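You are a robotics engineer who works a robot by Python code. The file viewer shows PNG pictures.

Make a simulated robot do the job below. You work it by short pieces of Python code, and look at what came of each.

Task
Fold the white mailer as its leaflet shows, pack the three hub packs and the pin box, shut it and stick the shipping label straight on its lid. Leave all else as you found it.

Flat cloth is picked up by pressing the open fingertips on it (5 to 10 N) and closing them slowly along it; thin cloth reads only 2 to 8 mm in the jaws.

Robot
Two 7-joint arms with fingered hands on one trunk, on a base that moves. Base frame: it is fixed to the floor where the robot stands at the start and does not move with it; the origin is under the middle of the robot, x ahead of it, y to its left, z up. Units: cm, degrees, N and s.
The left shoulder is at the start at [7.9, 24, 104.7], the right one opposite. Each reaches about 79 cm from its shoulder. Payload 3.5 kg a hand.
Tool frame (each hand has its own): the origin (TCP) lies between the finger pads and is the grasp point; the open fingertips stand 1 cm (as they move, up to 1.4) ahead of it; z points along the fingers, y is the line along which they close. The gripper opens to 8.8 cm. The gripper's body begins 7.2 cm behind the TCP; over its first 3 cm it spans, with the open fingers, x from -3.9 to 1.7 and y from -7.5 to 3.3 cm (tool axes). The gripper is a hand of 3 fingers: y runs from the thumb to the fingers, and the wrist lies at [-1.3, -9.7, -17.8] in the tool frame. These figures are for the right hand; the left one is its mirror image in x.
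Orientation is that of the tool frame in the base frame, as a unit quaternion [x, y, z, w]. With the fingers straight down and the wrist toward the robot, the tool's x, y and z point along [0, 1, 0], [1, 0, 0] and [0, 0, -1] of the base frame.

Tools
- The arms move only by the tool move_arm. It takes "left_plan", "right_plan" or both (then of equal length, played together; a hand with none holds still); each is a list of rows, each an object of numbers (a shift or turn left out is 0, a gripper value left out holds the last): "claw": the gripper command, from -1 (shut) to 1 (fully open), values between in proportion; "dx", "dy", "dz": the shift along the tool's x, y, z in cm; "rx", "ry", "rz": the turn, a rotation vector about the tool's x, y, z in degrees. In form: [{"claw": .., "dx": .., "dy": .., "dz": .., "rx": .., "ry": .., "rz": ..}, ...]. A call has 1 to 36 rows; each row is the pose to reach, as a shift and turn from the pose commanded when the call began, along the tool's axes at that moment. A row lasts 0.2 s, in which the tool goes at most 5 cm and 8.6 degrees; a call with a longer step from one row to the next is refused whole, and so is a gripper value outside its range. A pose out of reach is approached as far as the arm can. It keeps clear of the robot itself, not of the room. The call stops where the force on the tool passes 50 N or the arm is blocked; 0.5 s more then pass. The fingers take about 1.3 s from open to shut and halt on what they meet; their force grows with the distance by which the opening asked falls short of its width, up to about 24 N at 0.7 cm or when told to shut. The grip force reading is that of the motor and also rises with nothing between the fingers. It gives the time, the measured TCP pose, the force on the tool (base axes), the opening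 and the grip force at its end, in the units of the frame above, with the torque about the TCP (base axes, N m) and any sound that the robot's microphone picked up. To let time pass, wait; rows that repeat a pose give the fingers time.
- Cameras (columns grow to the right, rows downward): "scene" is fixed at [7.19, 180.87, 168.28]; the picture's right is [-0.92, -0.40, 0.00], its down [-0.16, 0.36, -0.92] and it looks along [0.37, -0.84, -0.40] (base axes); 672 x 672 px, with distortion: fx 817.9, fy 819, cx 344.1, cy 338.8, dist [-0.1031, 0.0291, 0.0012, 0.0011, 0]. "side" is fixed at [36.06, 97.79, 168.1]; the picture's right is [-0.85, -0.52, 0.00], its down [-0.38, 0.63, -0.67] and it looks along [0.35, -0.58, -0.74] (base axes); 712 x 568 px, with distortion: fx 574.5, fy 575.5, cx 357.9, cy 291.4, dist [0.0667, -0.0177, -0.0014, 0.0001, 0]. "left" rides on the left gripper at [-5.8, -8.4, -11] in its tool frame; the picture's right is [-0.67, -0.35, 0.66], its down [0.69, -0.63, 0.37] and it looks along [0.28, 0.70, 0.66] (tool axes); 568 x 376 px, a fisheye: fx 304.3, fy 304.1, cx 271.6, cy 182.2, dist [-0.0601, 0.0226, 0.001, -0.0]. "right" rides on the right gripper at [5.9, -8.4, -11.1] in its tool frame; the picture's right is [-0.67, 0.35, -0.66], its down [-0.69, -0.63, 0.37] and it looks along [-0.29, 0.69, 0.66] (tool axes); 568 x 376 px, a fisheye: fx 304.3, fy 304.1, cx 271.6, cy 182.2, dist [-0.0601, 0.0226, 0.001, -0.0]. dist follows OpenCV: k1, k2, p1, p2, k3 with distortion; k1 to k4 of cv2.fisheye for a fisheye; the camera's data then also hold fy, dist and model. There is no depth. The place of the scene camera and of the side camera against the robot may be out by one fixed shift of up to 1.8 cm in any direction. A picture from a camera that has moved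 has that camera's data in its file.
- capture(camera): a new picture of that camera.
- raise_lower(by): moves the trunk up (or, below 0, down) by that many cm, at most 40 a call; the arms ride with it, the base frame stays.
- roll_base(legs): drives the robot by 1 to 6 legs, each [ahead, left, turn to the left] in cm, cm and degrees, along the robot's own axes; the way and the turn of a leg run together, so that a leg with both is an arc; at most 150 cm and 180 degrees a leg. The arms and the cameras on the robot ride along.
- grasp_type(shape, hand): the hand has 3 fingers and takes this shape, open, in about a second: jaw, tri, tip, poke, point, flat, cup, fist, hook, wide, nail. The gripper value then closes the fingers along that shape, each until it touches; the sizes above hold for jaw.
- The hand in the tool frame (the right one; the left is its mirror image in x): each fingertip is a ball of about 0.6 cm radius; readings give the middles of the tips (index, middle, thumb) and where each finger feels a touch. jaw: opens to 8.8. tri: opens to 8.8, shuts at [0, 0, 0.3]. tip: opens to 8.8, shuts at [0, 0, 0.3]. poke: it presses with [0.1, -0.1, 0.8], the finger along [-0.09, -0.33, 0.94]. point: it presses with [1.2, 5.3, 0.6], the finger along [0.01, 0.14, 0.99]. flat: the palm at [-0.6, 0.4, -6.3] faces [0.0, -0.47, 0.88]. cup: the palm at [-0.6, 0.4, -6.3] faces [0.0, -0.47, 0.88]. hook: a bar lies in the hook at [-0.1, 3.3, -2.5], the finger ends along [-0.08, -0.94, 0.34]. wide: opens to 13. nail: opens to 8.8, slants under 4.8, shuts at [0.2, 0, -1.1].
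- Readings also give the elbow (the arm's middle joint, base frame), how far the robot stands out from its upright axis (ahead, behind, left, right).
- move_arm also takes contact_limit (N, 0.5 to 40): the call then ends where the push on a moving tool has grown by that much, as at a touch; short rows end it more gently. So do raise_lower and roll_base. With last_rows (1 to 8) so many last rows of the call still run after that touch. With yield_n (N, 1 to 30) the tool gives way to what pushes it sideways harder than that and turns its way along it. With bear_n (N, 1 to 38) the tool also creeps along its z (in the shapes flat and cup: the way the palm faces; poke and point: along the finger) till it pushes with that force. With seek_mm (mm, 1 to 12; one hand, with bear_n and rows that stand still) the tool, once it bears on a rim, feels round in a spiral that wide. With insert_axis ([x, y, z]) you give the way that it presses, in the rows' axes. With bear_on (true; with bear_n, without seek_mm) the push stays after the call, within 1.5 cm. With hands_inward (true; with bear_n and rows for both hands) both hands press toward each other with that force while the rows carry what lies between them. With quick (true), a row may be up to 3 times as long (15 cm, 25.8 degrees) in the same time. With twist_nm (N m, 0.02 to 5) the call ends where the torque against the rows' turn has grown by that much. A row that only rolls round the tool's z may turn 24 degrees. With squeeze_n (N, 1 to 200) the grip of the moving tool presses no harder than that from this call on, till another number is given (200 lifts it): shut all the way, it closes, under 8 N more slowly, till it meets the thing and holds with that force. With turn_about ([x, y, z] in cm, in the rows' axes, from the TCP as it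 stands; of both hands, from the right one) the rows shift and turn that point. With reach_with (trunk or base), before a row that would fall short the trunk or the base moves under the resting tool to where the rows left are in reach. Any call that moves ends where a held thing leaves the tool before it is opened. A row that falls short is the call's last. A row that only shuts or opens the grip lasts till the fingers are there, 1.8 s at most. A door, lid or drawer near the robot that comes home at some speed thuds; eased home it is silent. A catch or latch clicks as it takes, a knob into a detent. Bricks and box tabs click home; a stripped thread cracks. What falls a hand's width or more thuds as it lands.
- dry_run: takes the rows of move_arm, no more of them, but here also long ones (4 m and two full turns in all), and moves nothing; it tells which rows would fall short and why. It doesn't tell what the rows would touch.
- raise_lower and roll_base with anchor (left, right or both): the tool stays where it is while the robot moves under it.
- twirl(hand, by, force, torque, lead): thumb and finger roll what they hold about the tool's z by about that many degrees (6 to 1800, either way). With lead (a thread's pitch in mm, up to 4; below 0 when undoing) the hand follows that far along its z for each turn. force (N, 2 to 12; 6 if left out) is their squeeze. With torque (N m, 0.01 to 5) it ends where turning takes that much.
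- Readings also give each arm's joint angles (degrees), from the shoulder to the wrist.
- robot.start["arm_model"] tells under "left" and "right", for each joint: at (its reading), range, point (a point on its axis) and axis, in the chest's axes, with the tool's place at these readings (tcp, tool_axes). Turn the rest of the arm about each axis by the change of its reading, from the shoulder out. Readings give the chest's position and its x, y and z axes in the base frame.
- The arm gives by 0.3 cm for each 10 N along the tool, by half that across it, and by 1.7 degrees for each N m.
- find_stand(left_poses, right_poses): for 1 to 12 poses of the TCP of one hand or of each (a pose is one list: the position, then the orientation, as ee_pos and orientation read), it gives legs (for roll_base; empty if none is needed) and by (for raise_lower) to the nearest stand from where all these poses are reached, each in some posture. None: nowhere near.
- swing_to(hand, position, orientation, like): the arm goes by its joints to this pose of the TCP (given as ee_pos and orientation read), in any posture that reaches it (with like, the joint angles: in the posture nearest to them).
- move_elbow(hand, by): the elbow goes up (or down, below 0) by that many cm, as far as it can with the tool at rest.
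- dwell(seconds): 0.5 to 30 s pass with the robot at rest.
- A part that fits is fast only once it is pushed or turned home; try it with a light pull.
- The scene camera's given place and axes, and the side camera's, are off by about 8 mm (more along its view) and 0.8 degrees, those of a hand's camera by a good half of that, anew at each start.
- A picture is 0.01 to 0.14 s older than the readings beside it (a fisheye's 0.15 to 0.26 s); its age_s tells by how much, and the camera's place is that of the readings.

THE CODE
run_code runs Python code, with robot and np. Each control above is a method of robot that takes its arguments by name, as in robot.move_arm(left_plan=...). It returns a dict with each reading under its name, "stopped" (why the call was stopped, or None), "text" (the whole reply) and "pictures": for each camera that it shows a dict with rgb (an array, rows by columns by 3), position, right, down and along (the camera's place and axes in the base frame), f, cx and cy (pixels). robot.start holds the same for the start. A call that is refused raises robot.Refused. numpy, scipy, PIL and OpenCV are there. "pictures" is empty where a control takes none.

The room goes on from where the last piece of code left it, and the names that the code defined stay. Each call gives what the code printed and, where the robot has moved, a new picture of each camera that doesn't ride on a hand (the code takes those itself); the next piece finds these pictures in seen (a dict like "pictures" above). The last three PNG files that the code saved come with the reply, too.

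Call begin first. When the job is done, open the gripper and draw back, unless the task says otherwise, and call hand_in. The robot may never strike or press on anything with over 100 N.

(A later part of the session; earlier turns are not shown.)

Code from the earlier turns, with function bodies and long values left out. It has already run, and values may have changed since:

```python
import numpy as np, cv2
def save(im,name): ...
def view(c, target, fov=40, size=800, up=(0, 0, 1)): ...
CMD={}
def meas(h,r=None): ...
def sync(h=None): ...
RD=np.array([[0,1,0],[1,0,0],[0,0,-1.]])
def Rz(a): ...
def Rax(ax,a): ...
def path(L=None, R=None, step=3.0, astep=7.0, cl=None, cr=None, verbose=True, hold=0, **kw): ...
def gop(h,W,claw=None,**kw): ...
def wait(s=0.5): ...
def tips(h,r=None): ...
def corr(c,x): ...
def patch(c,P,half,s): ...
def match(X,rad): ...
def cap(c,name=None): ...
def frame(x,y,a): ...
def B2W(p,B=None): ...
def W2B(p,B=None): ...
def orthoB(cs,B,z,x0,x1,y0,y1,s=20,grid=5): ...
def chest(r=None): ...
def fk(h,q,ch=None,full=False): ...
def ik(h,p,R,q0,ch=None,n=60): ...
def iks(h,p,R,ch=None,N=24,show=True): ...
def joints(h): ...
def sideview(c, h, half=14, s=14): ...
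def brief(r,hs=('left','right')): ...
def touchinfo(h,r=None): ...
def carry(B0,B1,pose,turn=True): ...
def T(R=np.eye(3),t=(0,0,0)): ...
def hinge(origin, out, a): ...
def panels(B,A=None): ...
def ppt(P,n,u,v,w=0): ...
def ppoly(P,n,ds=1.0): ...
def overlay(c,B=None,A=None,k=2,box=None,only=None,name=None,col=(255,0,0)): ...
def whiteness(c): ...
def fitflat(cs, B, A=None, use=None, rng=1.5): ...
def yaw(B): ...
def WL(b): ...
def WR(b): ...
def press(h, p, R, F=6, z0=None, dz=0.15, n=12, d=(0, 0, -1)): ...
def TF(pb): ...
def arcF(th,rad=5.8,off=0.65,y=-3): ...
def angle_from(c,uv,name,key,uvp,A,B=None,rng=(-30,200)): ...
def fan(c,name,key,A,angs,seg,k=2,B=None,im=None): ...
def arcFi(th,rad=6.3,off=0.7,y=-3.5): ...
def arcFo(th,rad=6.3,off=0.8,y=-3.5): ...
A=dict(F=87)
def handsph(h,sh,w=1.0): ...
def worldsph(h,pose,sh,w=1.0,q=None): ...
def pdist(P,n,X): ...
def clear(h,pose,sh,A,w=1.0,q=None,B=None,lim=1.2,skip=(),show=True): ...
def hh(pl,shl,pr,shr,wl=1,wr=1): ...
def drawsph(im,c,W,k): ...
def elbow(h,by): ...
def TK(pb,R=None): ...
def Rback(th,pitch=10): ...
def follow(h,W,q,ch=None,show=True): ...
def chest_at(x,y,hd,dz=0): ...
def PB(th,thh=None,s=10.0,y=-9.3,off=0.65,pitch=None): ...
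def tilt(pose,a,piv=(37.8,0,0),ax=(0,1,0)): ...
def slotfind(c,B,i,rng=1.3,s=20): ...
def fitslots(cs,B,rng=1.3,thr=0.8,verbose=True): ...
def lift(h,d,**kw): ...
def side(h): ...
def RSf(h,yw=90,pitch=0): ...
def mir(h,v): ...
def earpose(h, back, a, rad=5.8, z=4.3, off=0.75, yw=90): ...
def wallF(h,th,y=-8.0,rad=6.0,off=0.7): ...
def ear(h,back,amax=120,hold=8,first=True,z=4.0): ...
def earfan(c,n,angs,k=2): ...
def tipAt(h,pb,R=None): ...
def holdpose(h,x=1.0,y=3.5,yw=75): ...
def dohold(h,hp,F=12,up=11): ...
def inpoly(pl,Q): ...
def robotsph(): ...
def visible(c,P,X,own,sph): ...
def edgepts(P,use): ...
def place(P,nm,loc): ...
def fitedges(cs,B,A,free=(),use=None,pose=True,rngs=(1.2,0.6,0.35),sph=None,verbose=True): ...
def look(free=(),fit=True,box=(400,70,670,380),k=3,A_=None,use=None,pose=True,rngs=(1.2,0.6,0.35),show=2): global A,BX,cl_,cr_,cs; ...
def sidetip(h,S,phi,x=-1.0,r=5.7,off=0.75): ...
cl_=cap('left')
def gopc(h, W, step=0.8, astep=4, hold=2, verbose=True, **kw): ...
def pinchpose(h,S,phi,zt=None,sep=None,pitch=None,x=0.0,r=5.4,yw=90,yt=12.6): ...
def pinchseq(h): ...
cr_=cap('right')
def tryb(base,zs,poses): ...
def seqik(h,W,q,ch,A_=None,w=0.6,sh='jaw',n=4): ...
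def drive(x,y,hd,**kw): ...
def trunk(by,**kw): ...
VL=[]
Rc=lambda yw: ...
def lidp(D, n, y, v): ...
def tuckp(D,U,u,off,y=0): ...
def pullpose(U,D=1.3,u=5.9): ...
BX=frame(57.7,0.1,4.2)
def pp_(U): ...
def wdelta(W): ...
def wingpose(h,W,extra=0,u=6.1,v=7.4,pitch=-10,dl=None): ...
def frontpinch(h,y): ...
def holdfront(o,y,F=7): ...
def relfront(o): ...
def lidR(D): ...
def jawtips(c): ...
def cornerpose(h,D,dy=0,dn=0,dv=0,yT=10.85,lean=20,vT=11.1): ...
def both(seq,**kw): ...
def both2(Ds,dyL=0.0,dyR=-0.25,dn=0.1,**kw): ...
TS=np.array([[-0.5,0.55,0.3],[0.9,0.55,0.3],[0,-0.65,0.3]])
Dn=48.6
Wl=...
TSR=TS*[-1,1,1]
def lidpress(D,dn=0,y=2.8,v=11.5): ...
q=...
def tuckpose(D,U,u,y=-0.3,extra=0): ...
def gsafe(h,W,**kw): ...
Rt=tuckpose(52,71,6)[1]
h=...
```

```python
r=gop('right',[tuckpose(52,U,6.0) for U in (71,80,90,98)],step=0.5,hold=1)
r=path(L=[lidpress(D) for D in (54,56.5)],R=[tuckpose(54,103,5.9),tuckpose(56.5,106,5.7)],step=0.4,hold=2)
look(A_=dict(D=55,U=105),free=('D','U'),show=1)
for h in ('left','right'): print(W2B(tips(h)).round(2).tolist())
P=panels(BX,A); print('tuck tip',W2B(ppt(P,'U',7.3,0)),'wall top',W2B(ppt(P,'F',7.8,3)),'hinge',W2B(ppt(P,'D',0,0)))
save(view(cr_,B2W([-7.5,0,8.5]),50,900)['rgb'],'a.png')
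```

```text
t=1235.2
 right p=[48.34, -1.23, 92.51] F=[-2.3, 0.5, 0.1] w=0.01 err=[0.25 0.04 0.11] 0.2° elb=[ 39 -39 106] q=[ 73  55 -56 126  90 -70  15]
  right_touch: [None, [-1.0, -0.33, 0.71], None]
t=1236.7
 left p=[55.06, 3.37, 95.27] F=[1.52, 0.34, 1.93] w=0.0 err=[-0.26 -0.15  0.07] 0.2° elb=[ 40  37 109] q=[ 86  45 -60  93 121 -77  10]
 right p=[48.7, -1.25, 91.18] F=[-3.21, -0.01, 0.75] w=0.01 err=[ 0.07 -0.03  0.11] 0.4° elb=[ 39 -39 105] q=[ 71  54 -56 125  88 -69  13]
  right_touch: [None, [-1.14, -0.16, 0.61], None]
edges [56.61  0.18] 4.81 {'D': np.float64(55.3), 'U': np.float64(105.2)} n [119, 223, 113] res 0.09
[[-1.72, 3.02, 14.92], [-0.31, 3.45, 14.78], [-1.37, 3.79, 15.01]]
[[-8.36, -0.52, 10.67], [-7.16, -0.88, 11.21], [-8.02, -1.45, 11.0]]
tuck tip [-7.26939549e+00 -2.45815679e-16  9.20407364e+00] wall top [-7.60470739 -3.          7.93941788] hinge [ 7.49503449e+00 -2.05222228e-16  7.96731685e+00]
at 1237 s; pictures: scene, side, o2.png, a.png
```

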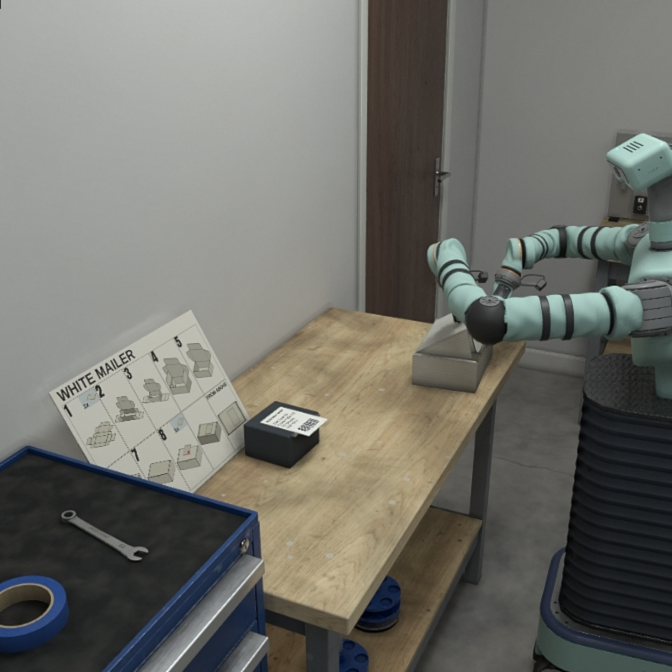

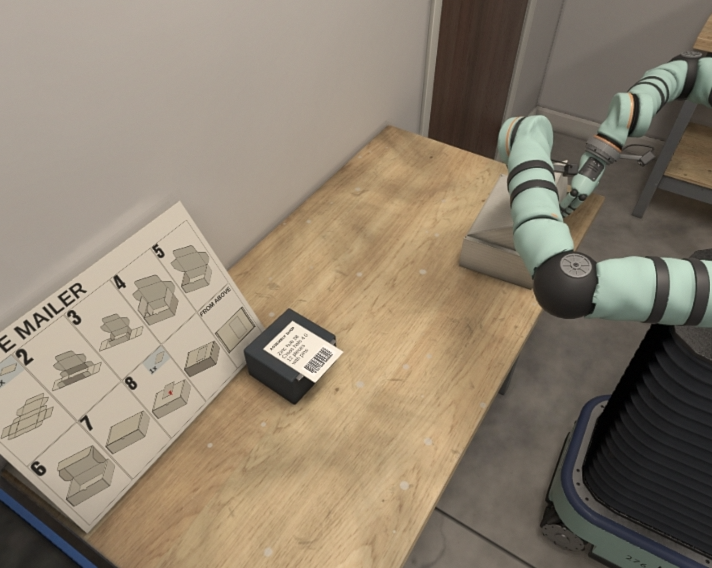

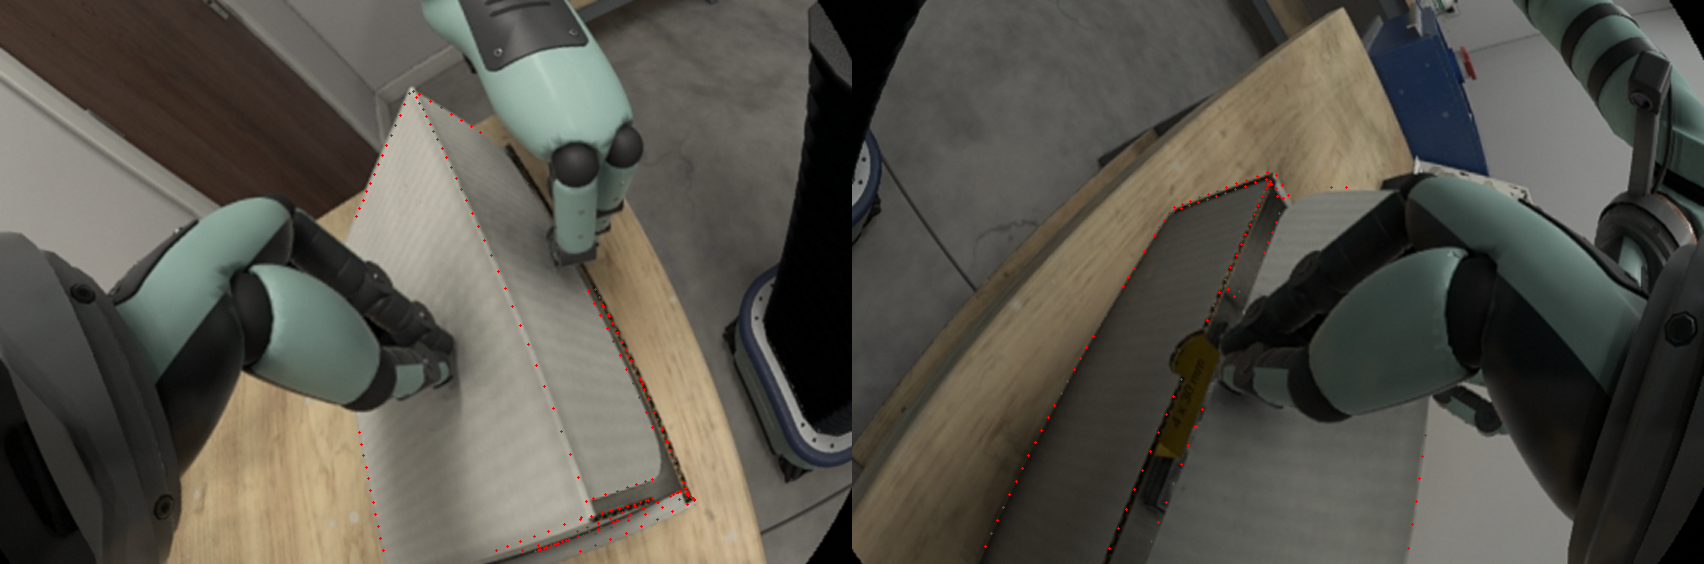

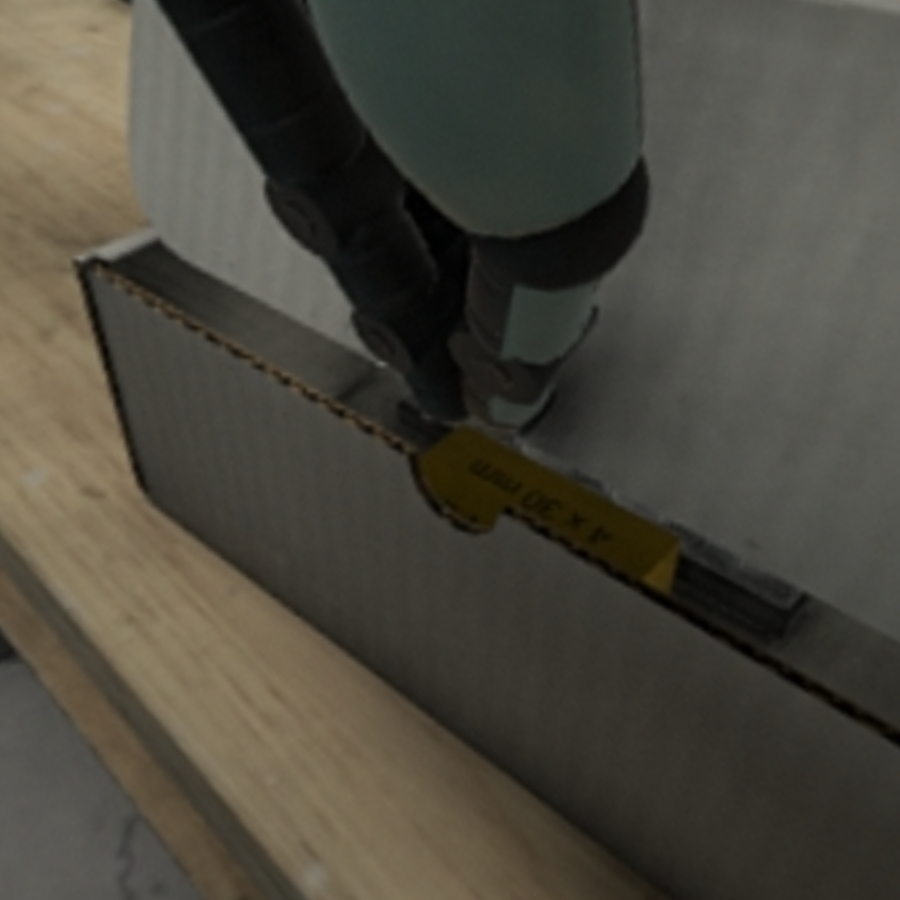

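```python
L0=CMD['left']; R0c=CMD['right']; l0=lidpress(56.8)[0]; r0=tuckpose(56.8,105.2,5.7)[0]
seq=[(58.5,107,5.55),(61,107.3,5.25),(63.5,107,4.95),(66,106,4.55)]
r=path(L=[(L0[0]+lidpress(D)[0]-l0,L0[1]) for D,U,u in seq],R=[(R0c[0]+tuckpose(D,U,u)[0]-r0,R0c[1]) for D,U,u in seq],step=0.4,hold=1,contact_limit=7)
look(A_=dict(D=64.5,U=105),free=('D','U'),show=1)
for h in ('left','right'): print(W2B(tips(h)).round(2).tolist())
save(view(cr_,B2W([-7.5,0,8.5]),50,900)['rgb'],'a.png')
```

```text
t=1238.5
 left p=[54.19, 3.5, 93.72] F=[2.4, 0.0, 2.9] w=0.0 err=[-0.16  0.06  0.09] 0.2° elb=[ 39  37 109] q=[ 84  46 -61  96 119 -75  11]
 right p=[48.63, -1.37, 89.84] F=[-1.6, -0.9, -1.3] w=0.01 err=[ 0.05 -0.14  0.08] 0.4° elb=[ 39 -39 104] q=[ 70  54 -57 125  85 -68  12]
  left_touch: [[-0.6, 0.04, 0.66], None, None]
  right_touch: [None, [-1.14, 0.24, 0.53], None]
edges [56.62  0.38] 4.75 {'D': np.float64(63.8), 'U': np.float64(108.8)} n [122, 199, 93] res 0.08
[[-2.61, 3.01, 13.37], [-1.19, 3.44, 13.23], [-2.26, 3.79, 13.46]]
[[-8.47, -0.85, 9.33], [-7.27, -1.21, 9.87], [-8.12, -1.78, 9.66]]
at 1239 s; pictures: scene, side, o2.png, a.png
```

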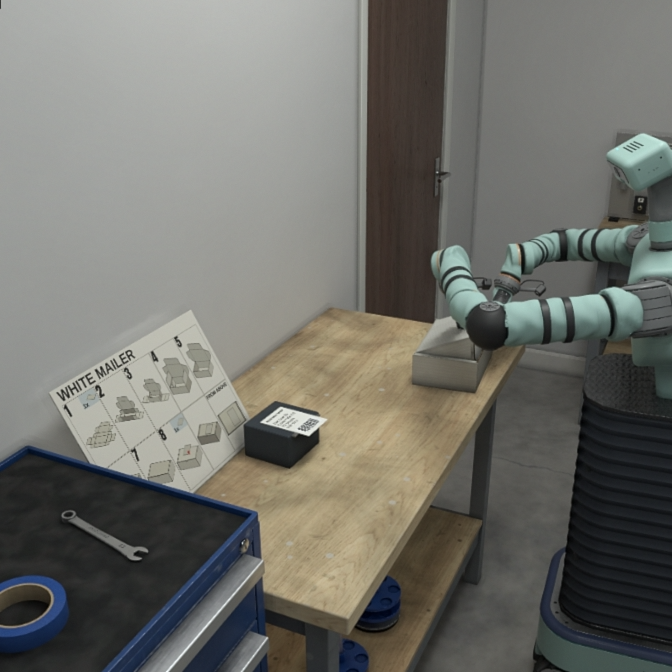

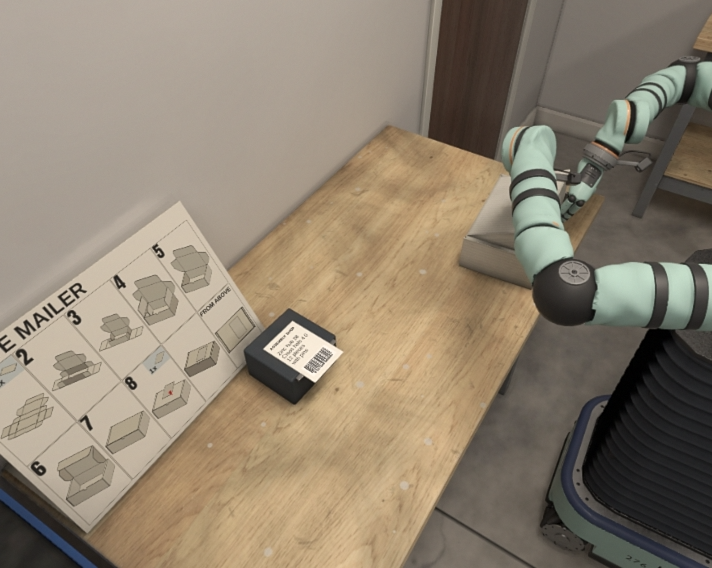

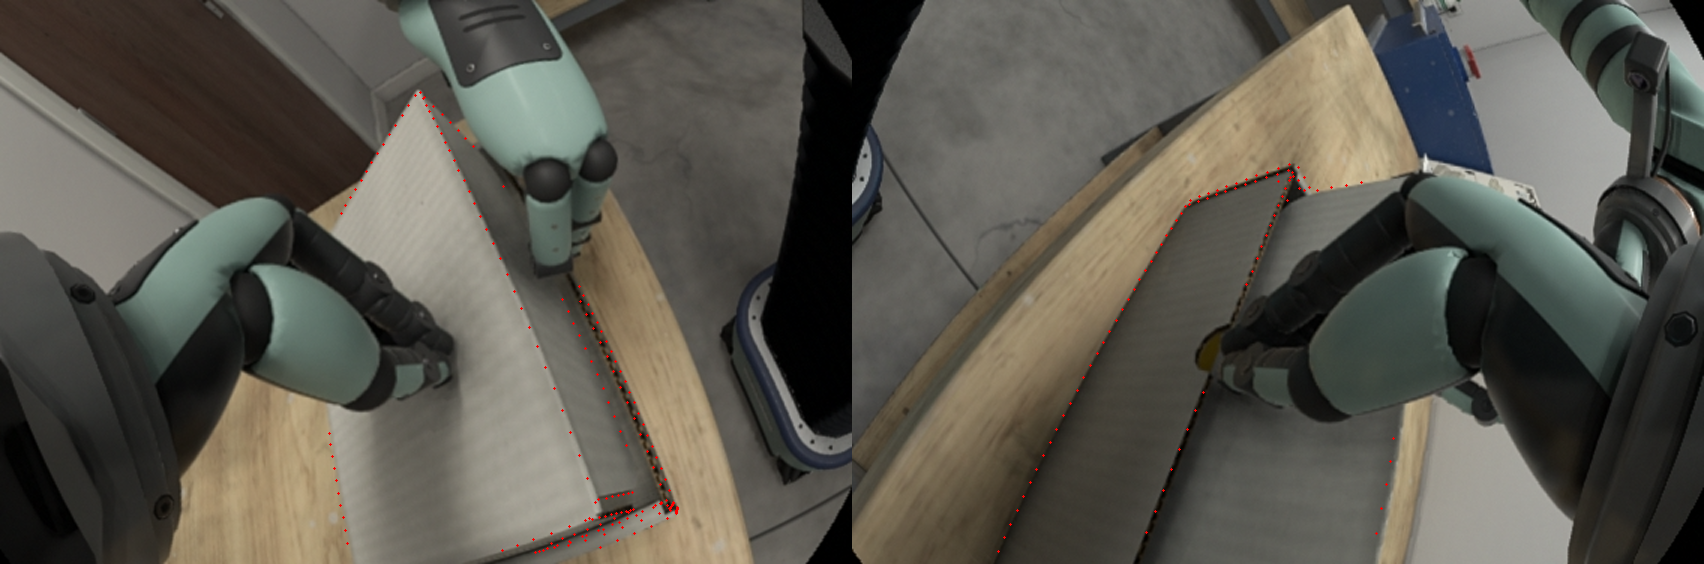

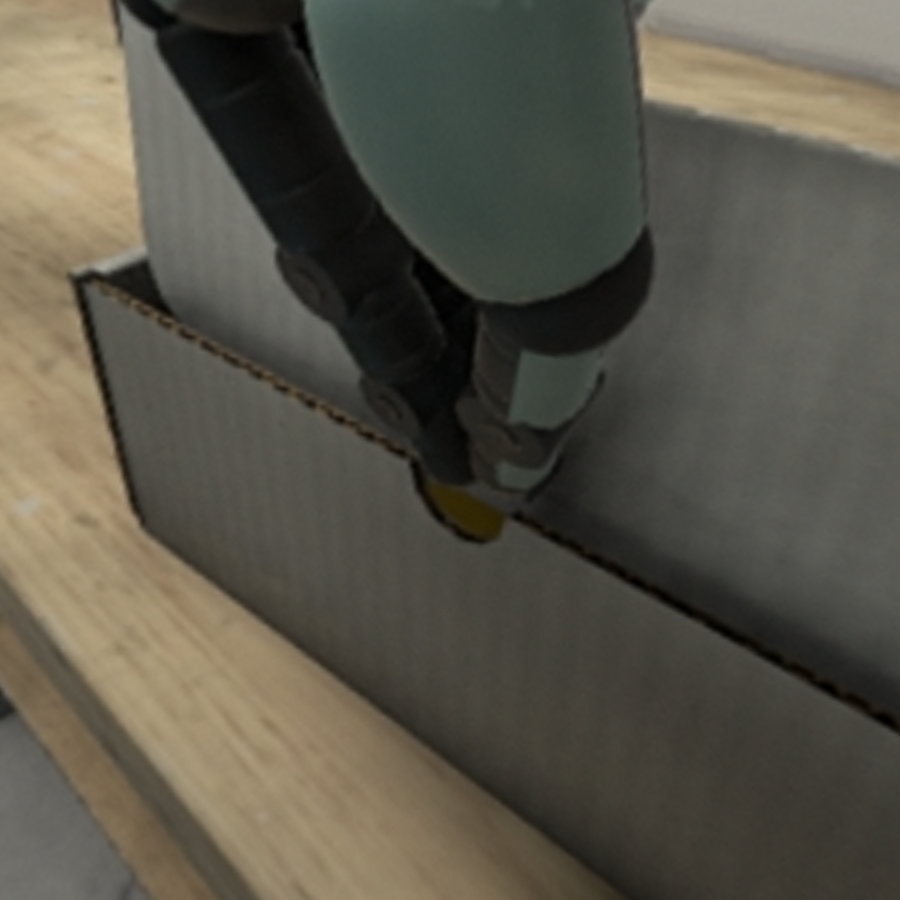

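```python
L0=CMD['left']; R0c=CMD['right']; l0=lidpress(65.5)[0]; bx=BX[1]
r=path(L=[(L0[0]+lidpress(D)[0]-l0,L0[1]) for D in (67.5,69.5,70)],R=[(R0c[0]+bx@np.array(d),R0c[1]) for d in ([-0.1,0,-0.15],[-0.6,0,0],[-2.0,0,1.0])],step=0.4,hold=1,contact_limit=8)
gop('right',[(B2W([-11,-6,14]),R0c[1]),(B2W([-9,-15,17]),RSf('right',60,-10))],verbose=False)
r=gop('left',[(L0[0]+lidpress(D)[0]-l0,L0[1]) for D in (73,76,80)],step=0.4,hold=2,contact_limit=10)
look(A_=dict(D=78.5,U=97),free=('D',),show=2,box=(380,40,700,330))
```

```text
t=1240.9
 left p=[53.92, 3.29, 92.88] F=[0.6, 0.4, 2.1] w=0.0 err=[-0.03 -0.12  0.06] 0.2° elb=[ 39  38 108] q=[ 83  46 -61  97 117 -74  11]
 right p=[46.56, -1.3, 90.83] F=[1.0, -0.4, 0.4] w=0.01 err=[-0.02  0.09  0.07] 0.2° elb=[ 39 -40 105] q=[ 70  55 -57 129  85 -70  18]
t=1245.1
 left p=[53.24, 3.16, 91.1] F=[0.51, 0.63, 2.24] w=0.0 err=[-0.08 -0.19  0.19] 0.3° elb=[ 39  37 107] q=[ 81  45 -62  98 114 -72  11]
edges [56.63  0.17] 4.92 {'D': np.float64(78.1)} n [120, 241, 230] res 0.07
at 1245 s; pictures: scene, side, o2.png, o.png
```

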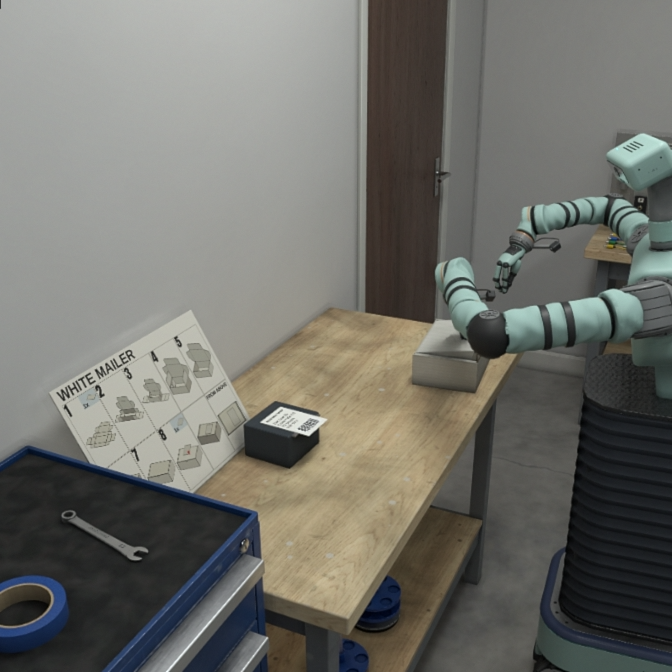

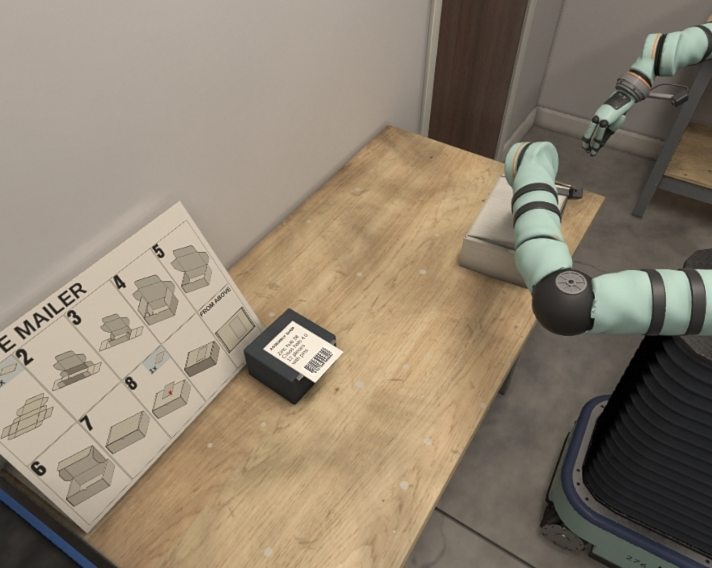

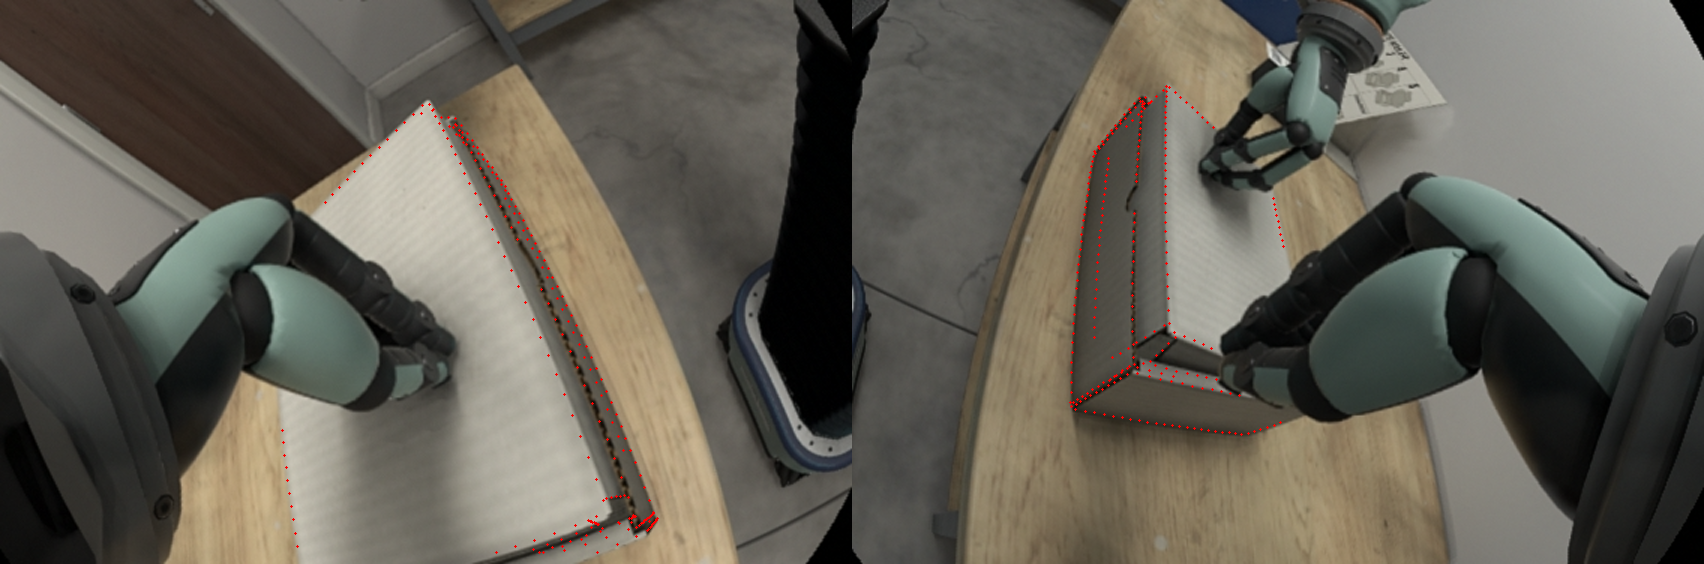

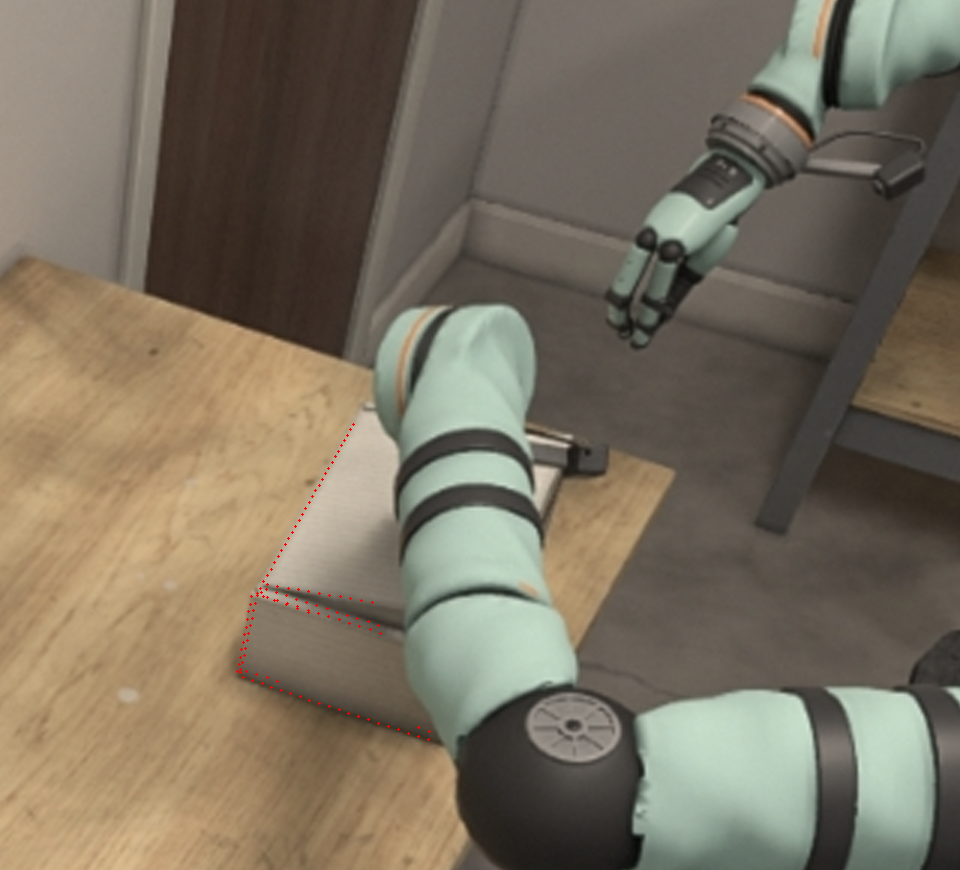

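```python
for D in (84,87,89,90.5,92,93,94,95):
    r=gop('left',[(L0[0]+lidpress(D)[0]-l0,L0[1])],step=0.3,hold=3,verbose=False)
    print(D,r['left_mean force'],W2B(tips('left'))[:,2].round(2),r.get('heard'),r['stopped'])
    if r['left_mean force'][2]>7 or r['stopped']: break
look(A_=dict(D=89,U=89),free=('D',),show=1)
```

```text
84 [0.72, 0.4, 1.67] [10.13  9.93 10.17] None None
87 [0.35, -0.15, 2.71] [9.42 9.24 9.42] None None
89 [0.43, -0.16, 2.33] [8.99 8.86 9.1 ] None None
90.5 [-0.47, -0.49, 2.04] [8.82 8.67 8.93] None None
92 [0.26, 0.31, 1.62] [8.52 8.37 8.63] None None
93 [1.37, -0.66, 4.16] [8.44 8.29 8.55] None None
94 [1.59, 0.05, 7.72] [8.3  8.21 8.41] None None
edges [56.68  0.1 ] 4.89 {'D': np.float64(89.4)} n [130, 182, 257] res 0.07
at 1254 s; pictures: scene, side, o2.png
```

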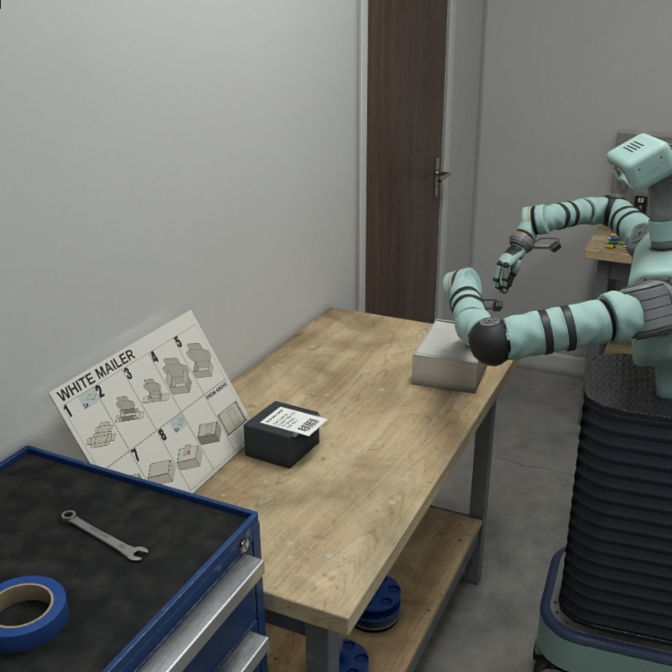

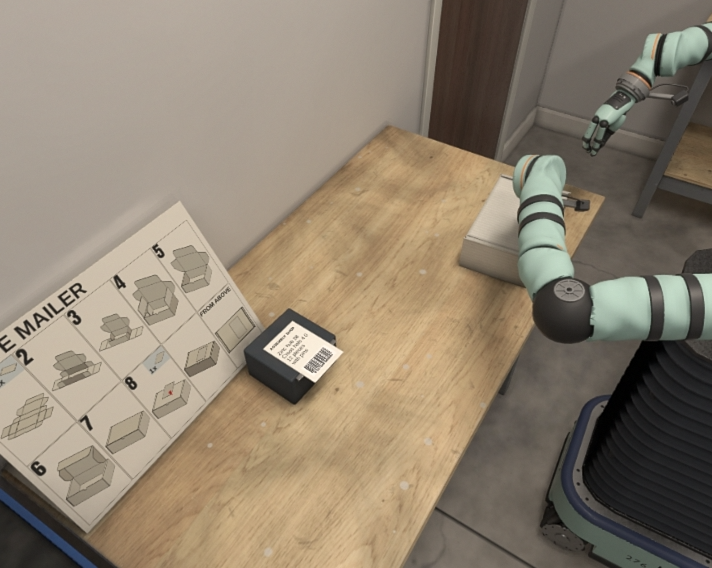

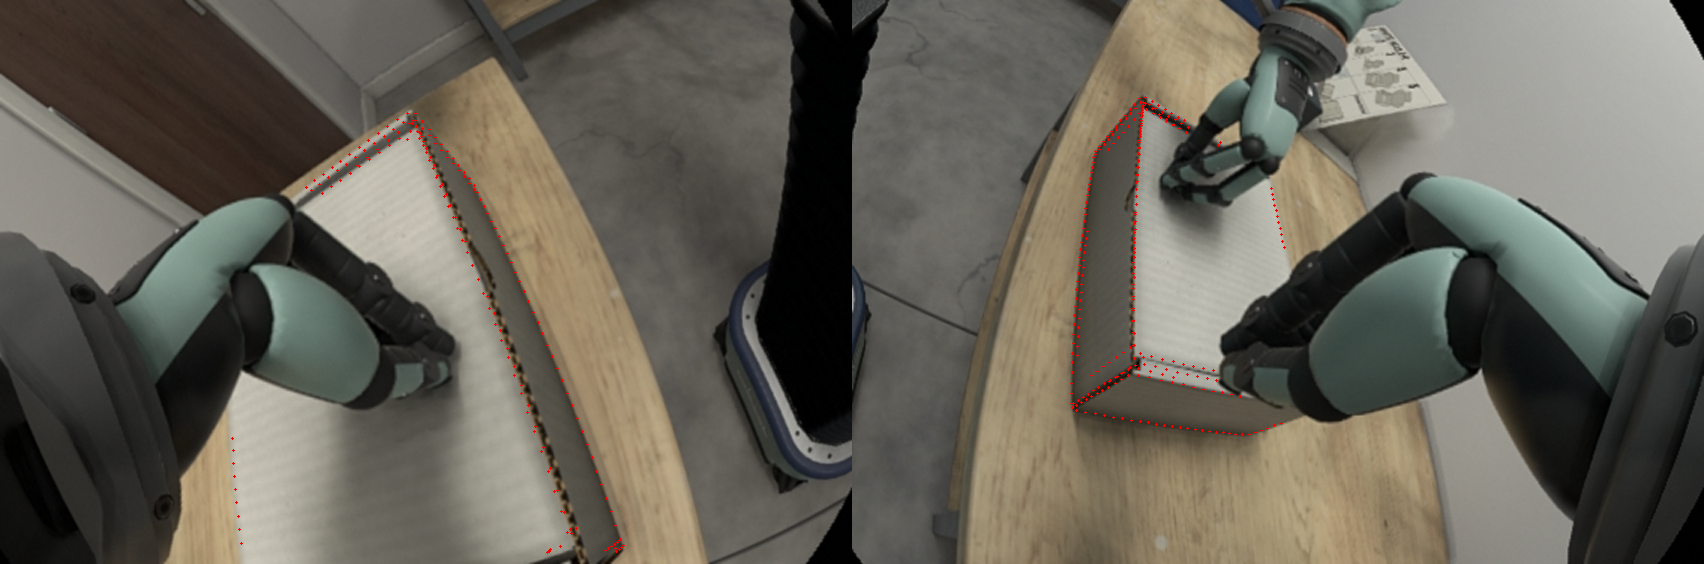

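```python
r=wait(30); print(r['left_mean force'])
lift('left',[0,0,1.0],step=0.3); lift('left',[0,0,3],step=1)
gop('left',[(B2W([-8,14,17]),RSf('left',60,-10))],verbose=False)
wait(5)
look(A_=dict(D=88,U=89),free=('D',),show=1)
save(np.hstack([view(cl_,B2W([-4,0,7]),65,900)['rgb'],view(cr_,B2W([-4,0,7]),65,900)['rgb']]),'a.png')
```

```text
[1.04, 0.16, 7.55]
edges [56.62  0.37] 4.93 {'D': np.float64(89.6)} n [282, 312, 282] res 0.06
at 1293 s; pictures: scene, side, o2.png, a.png
```

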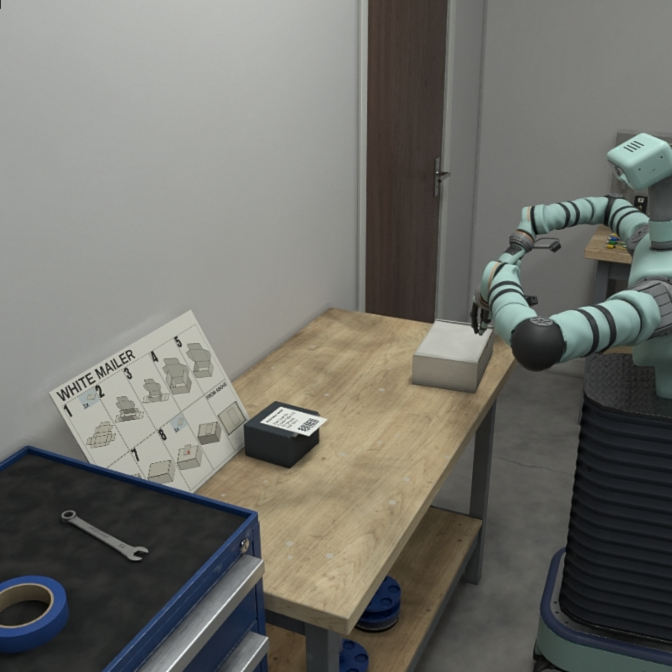

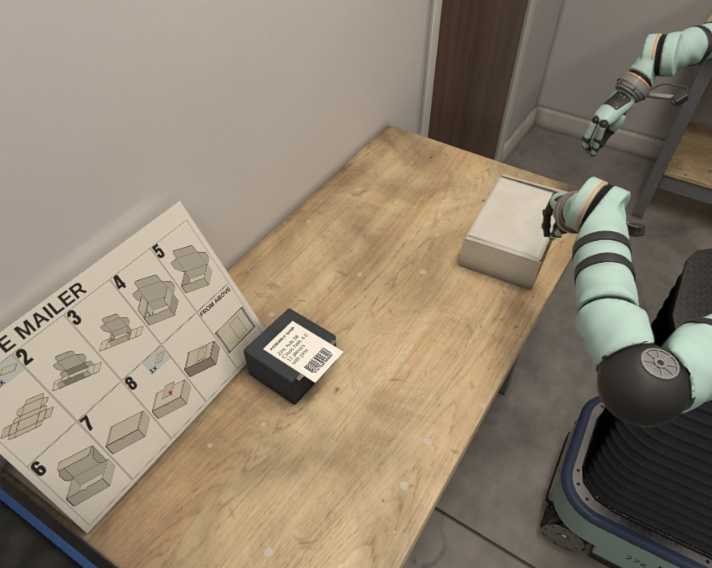

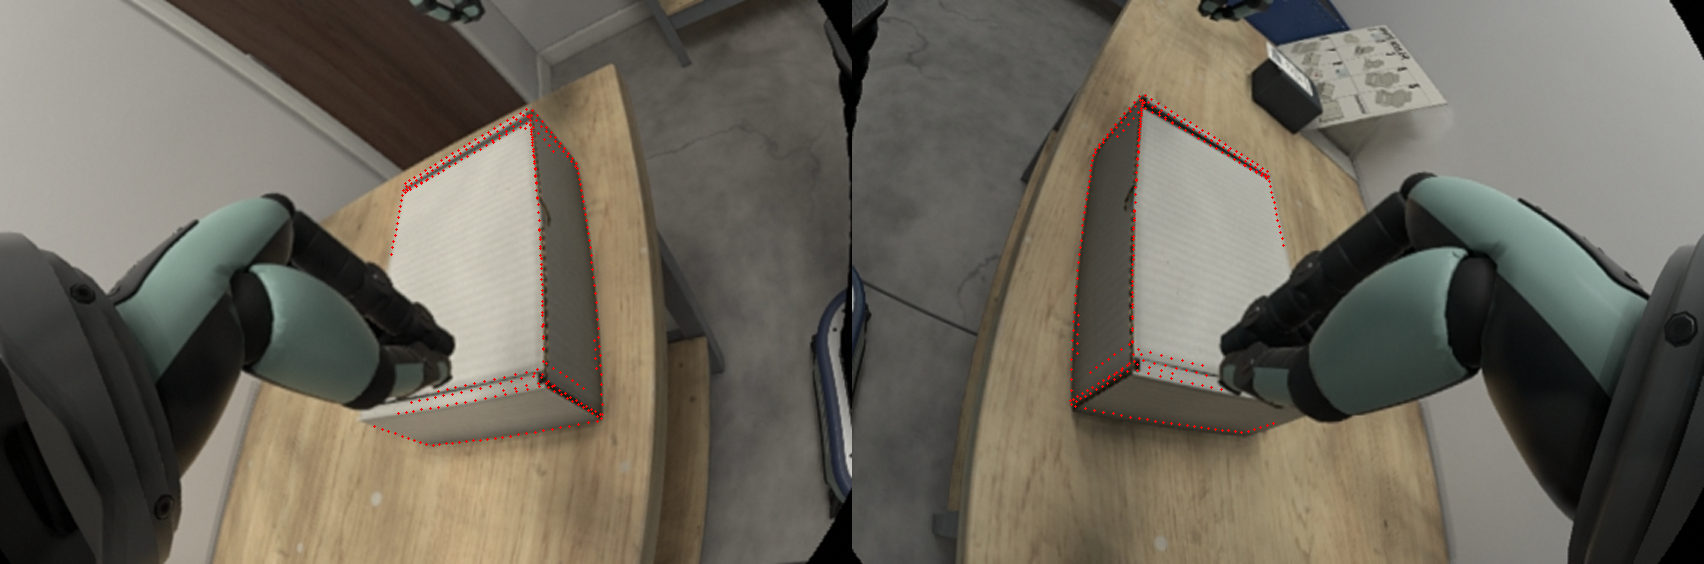

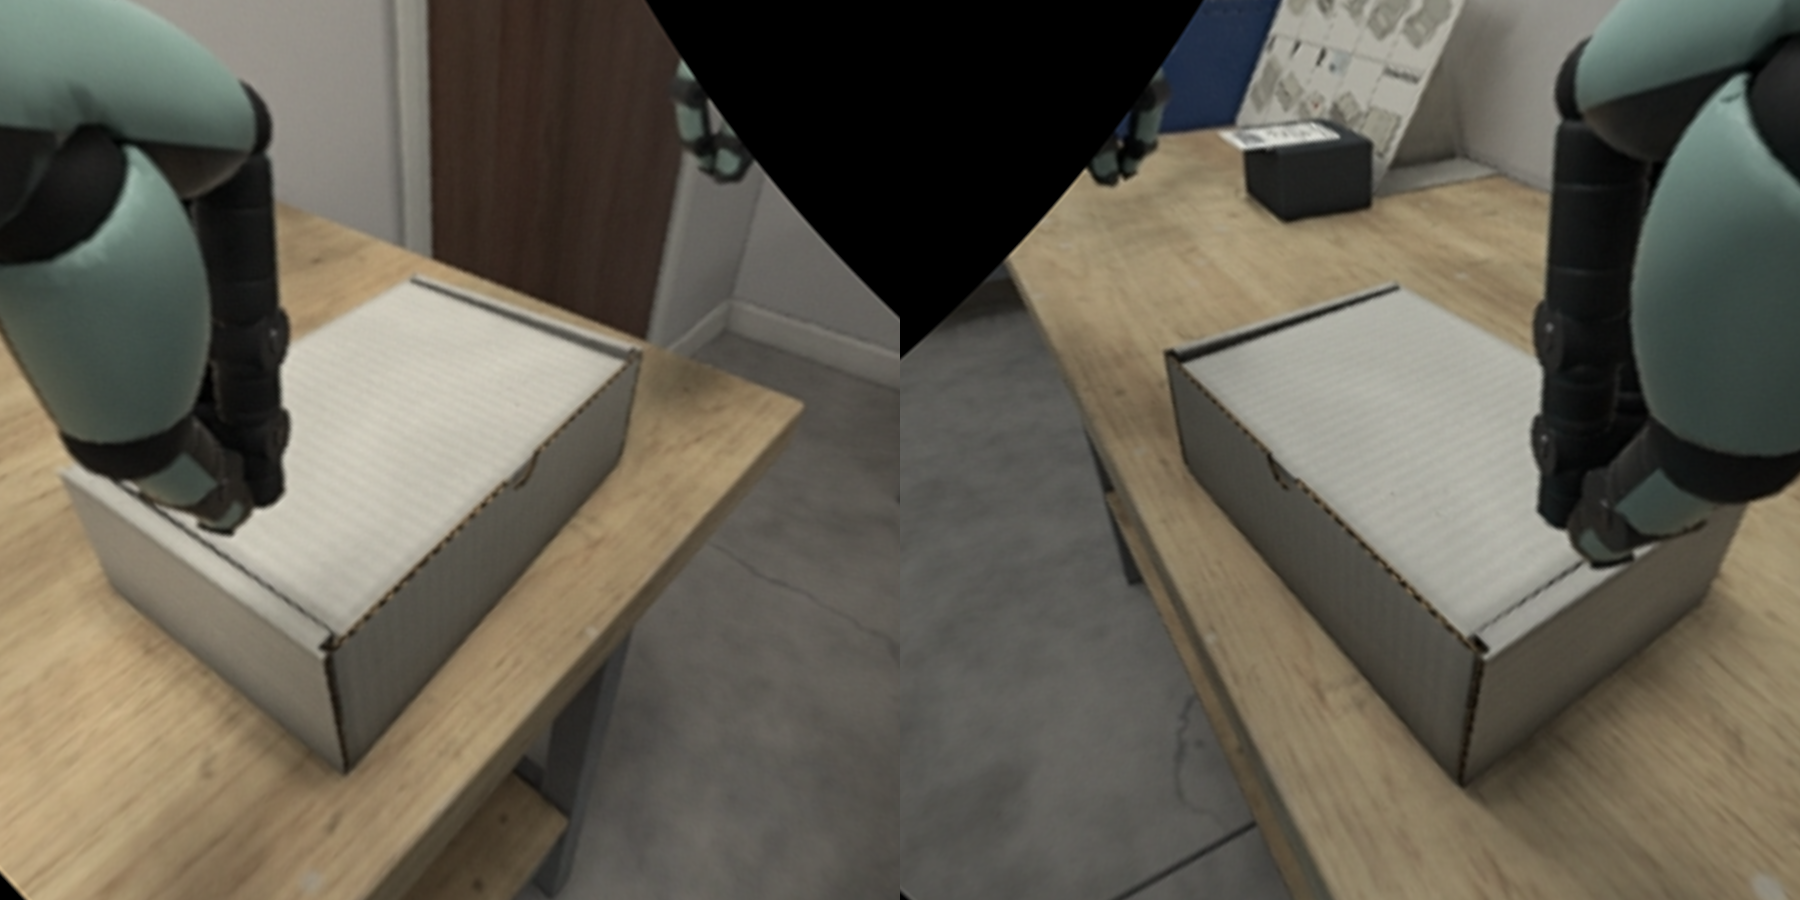

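```python
cs=cap('side')
tg=np.array([75,53,87.5])
VV=[view(c,tg,f,620) for c,f in ((VL[1],36),(VL[2],42),(VL[3],55),(cs,12),(cr_,16),(VL[0],40))]
def gridv(v):
    im=v['rgb'].copy()
    for u in range(0,620,50): cv2.line(im,(u,0),(u,8),(255,0,0),1); cv2.putText(im,str(u),(u-10,20),0,0.35,(255,0,0),1); cv2.line(im,(0,u),(8,u),(255,0,0),1); cv2.putText(im,str(u),(10,u+4),0,0.35,(255,0,0),1)
    return im
save(np.vstack([np.hstack([gridv(v) for v in VV[:3]]),np.hstack([gridv(v) for v in VV[3:]])]),'a.png')
```

```text
at 1295 s; pictures: a.png
```

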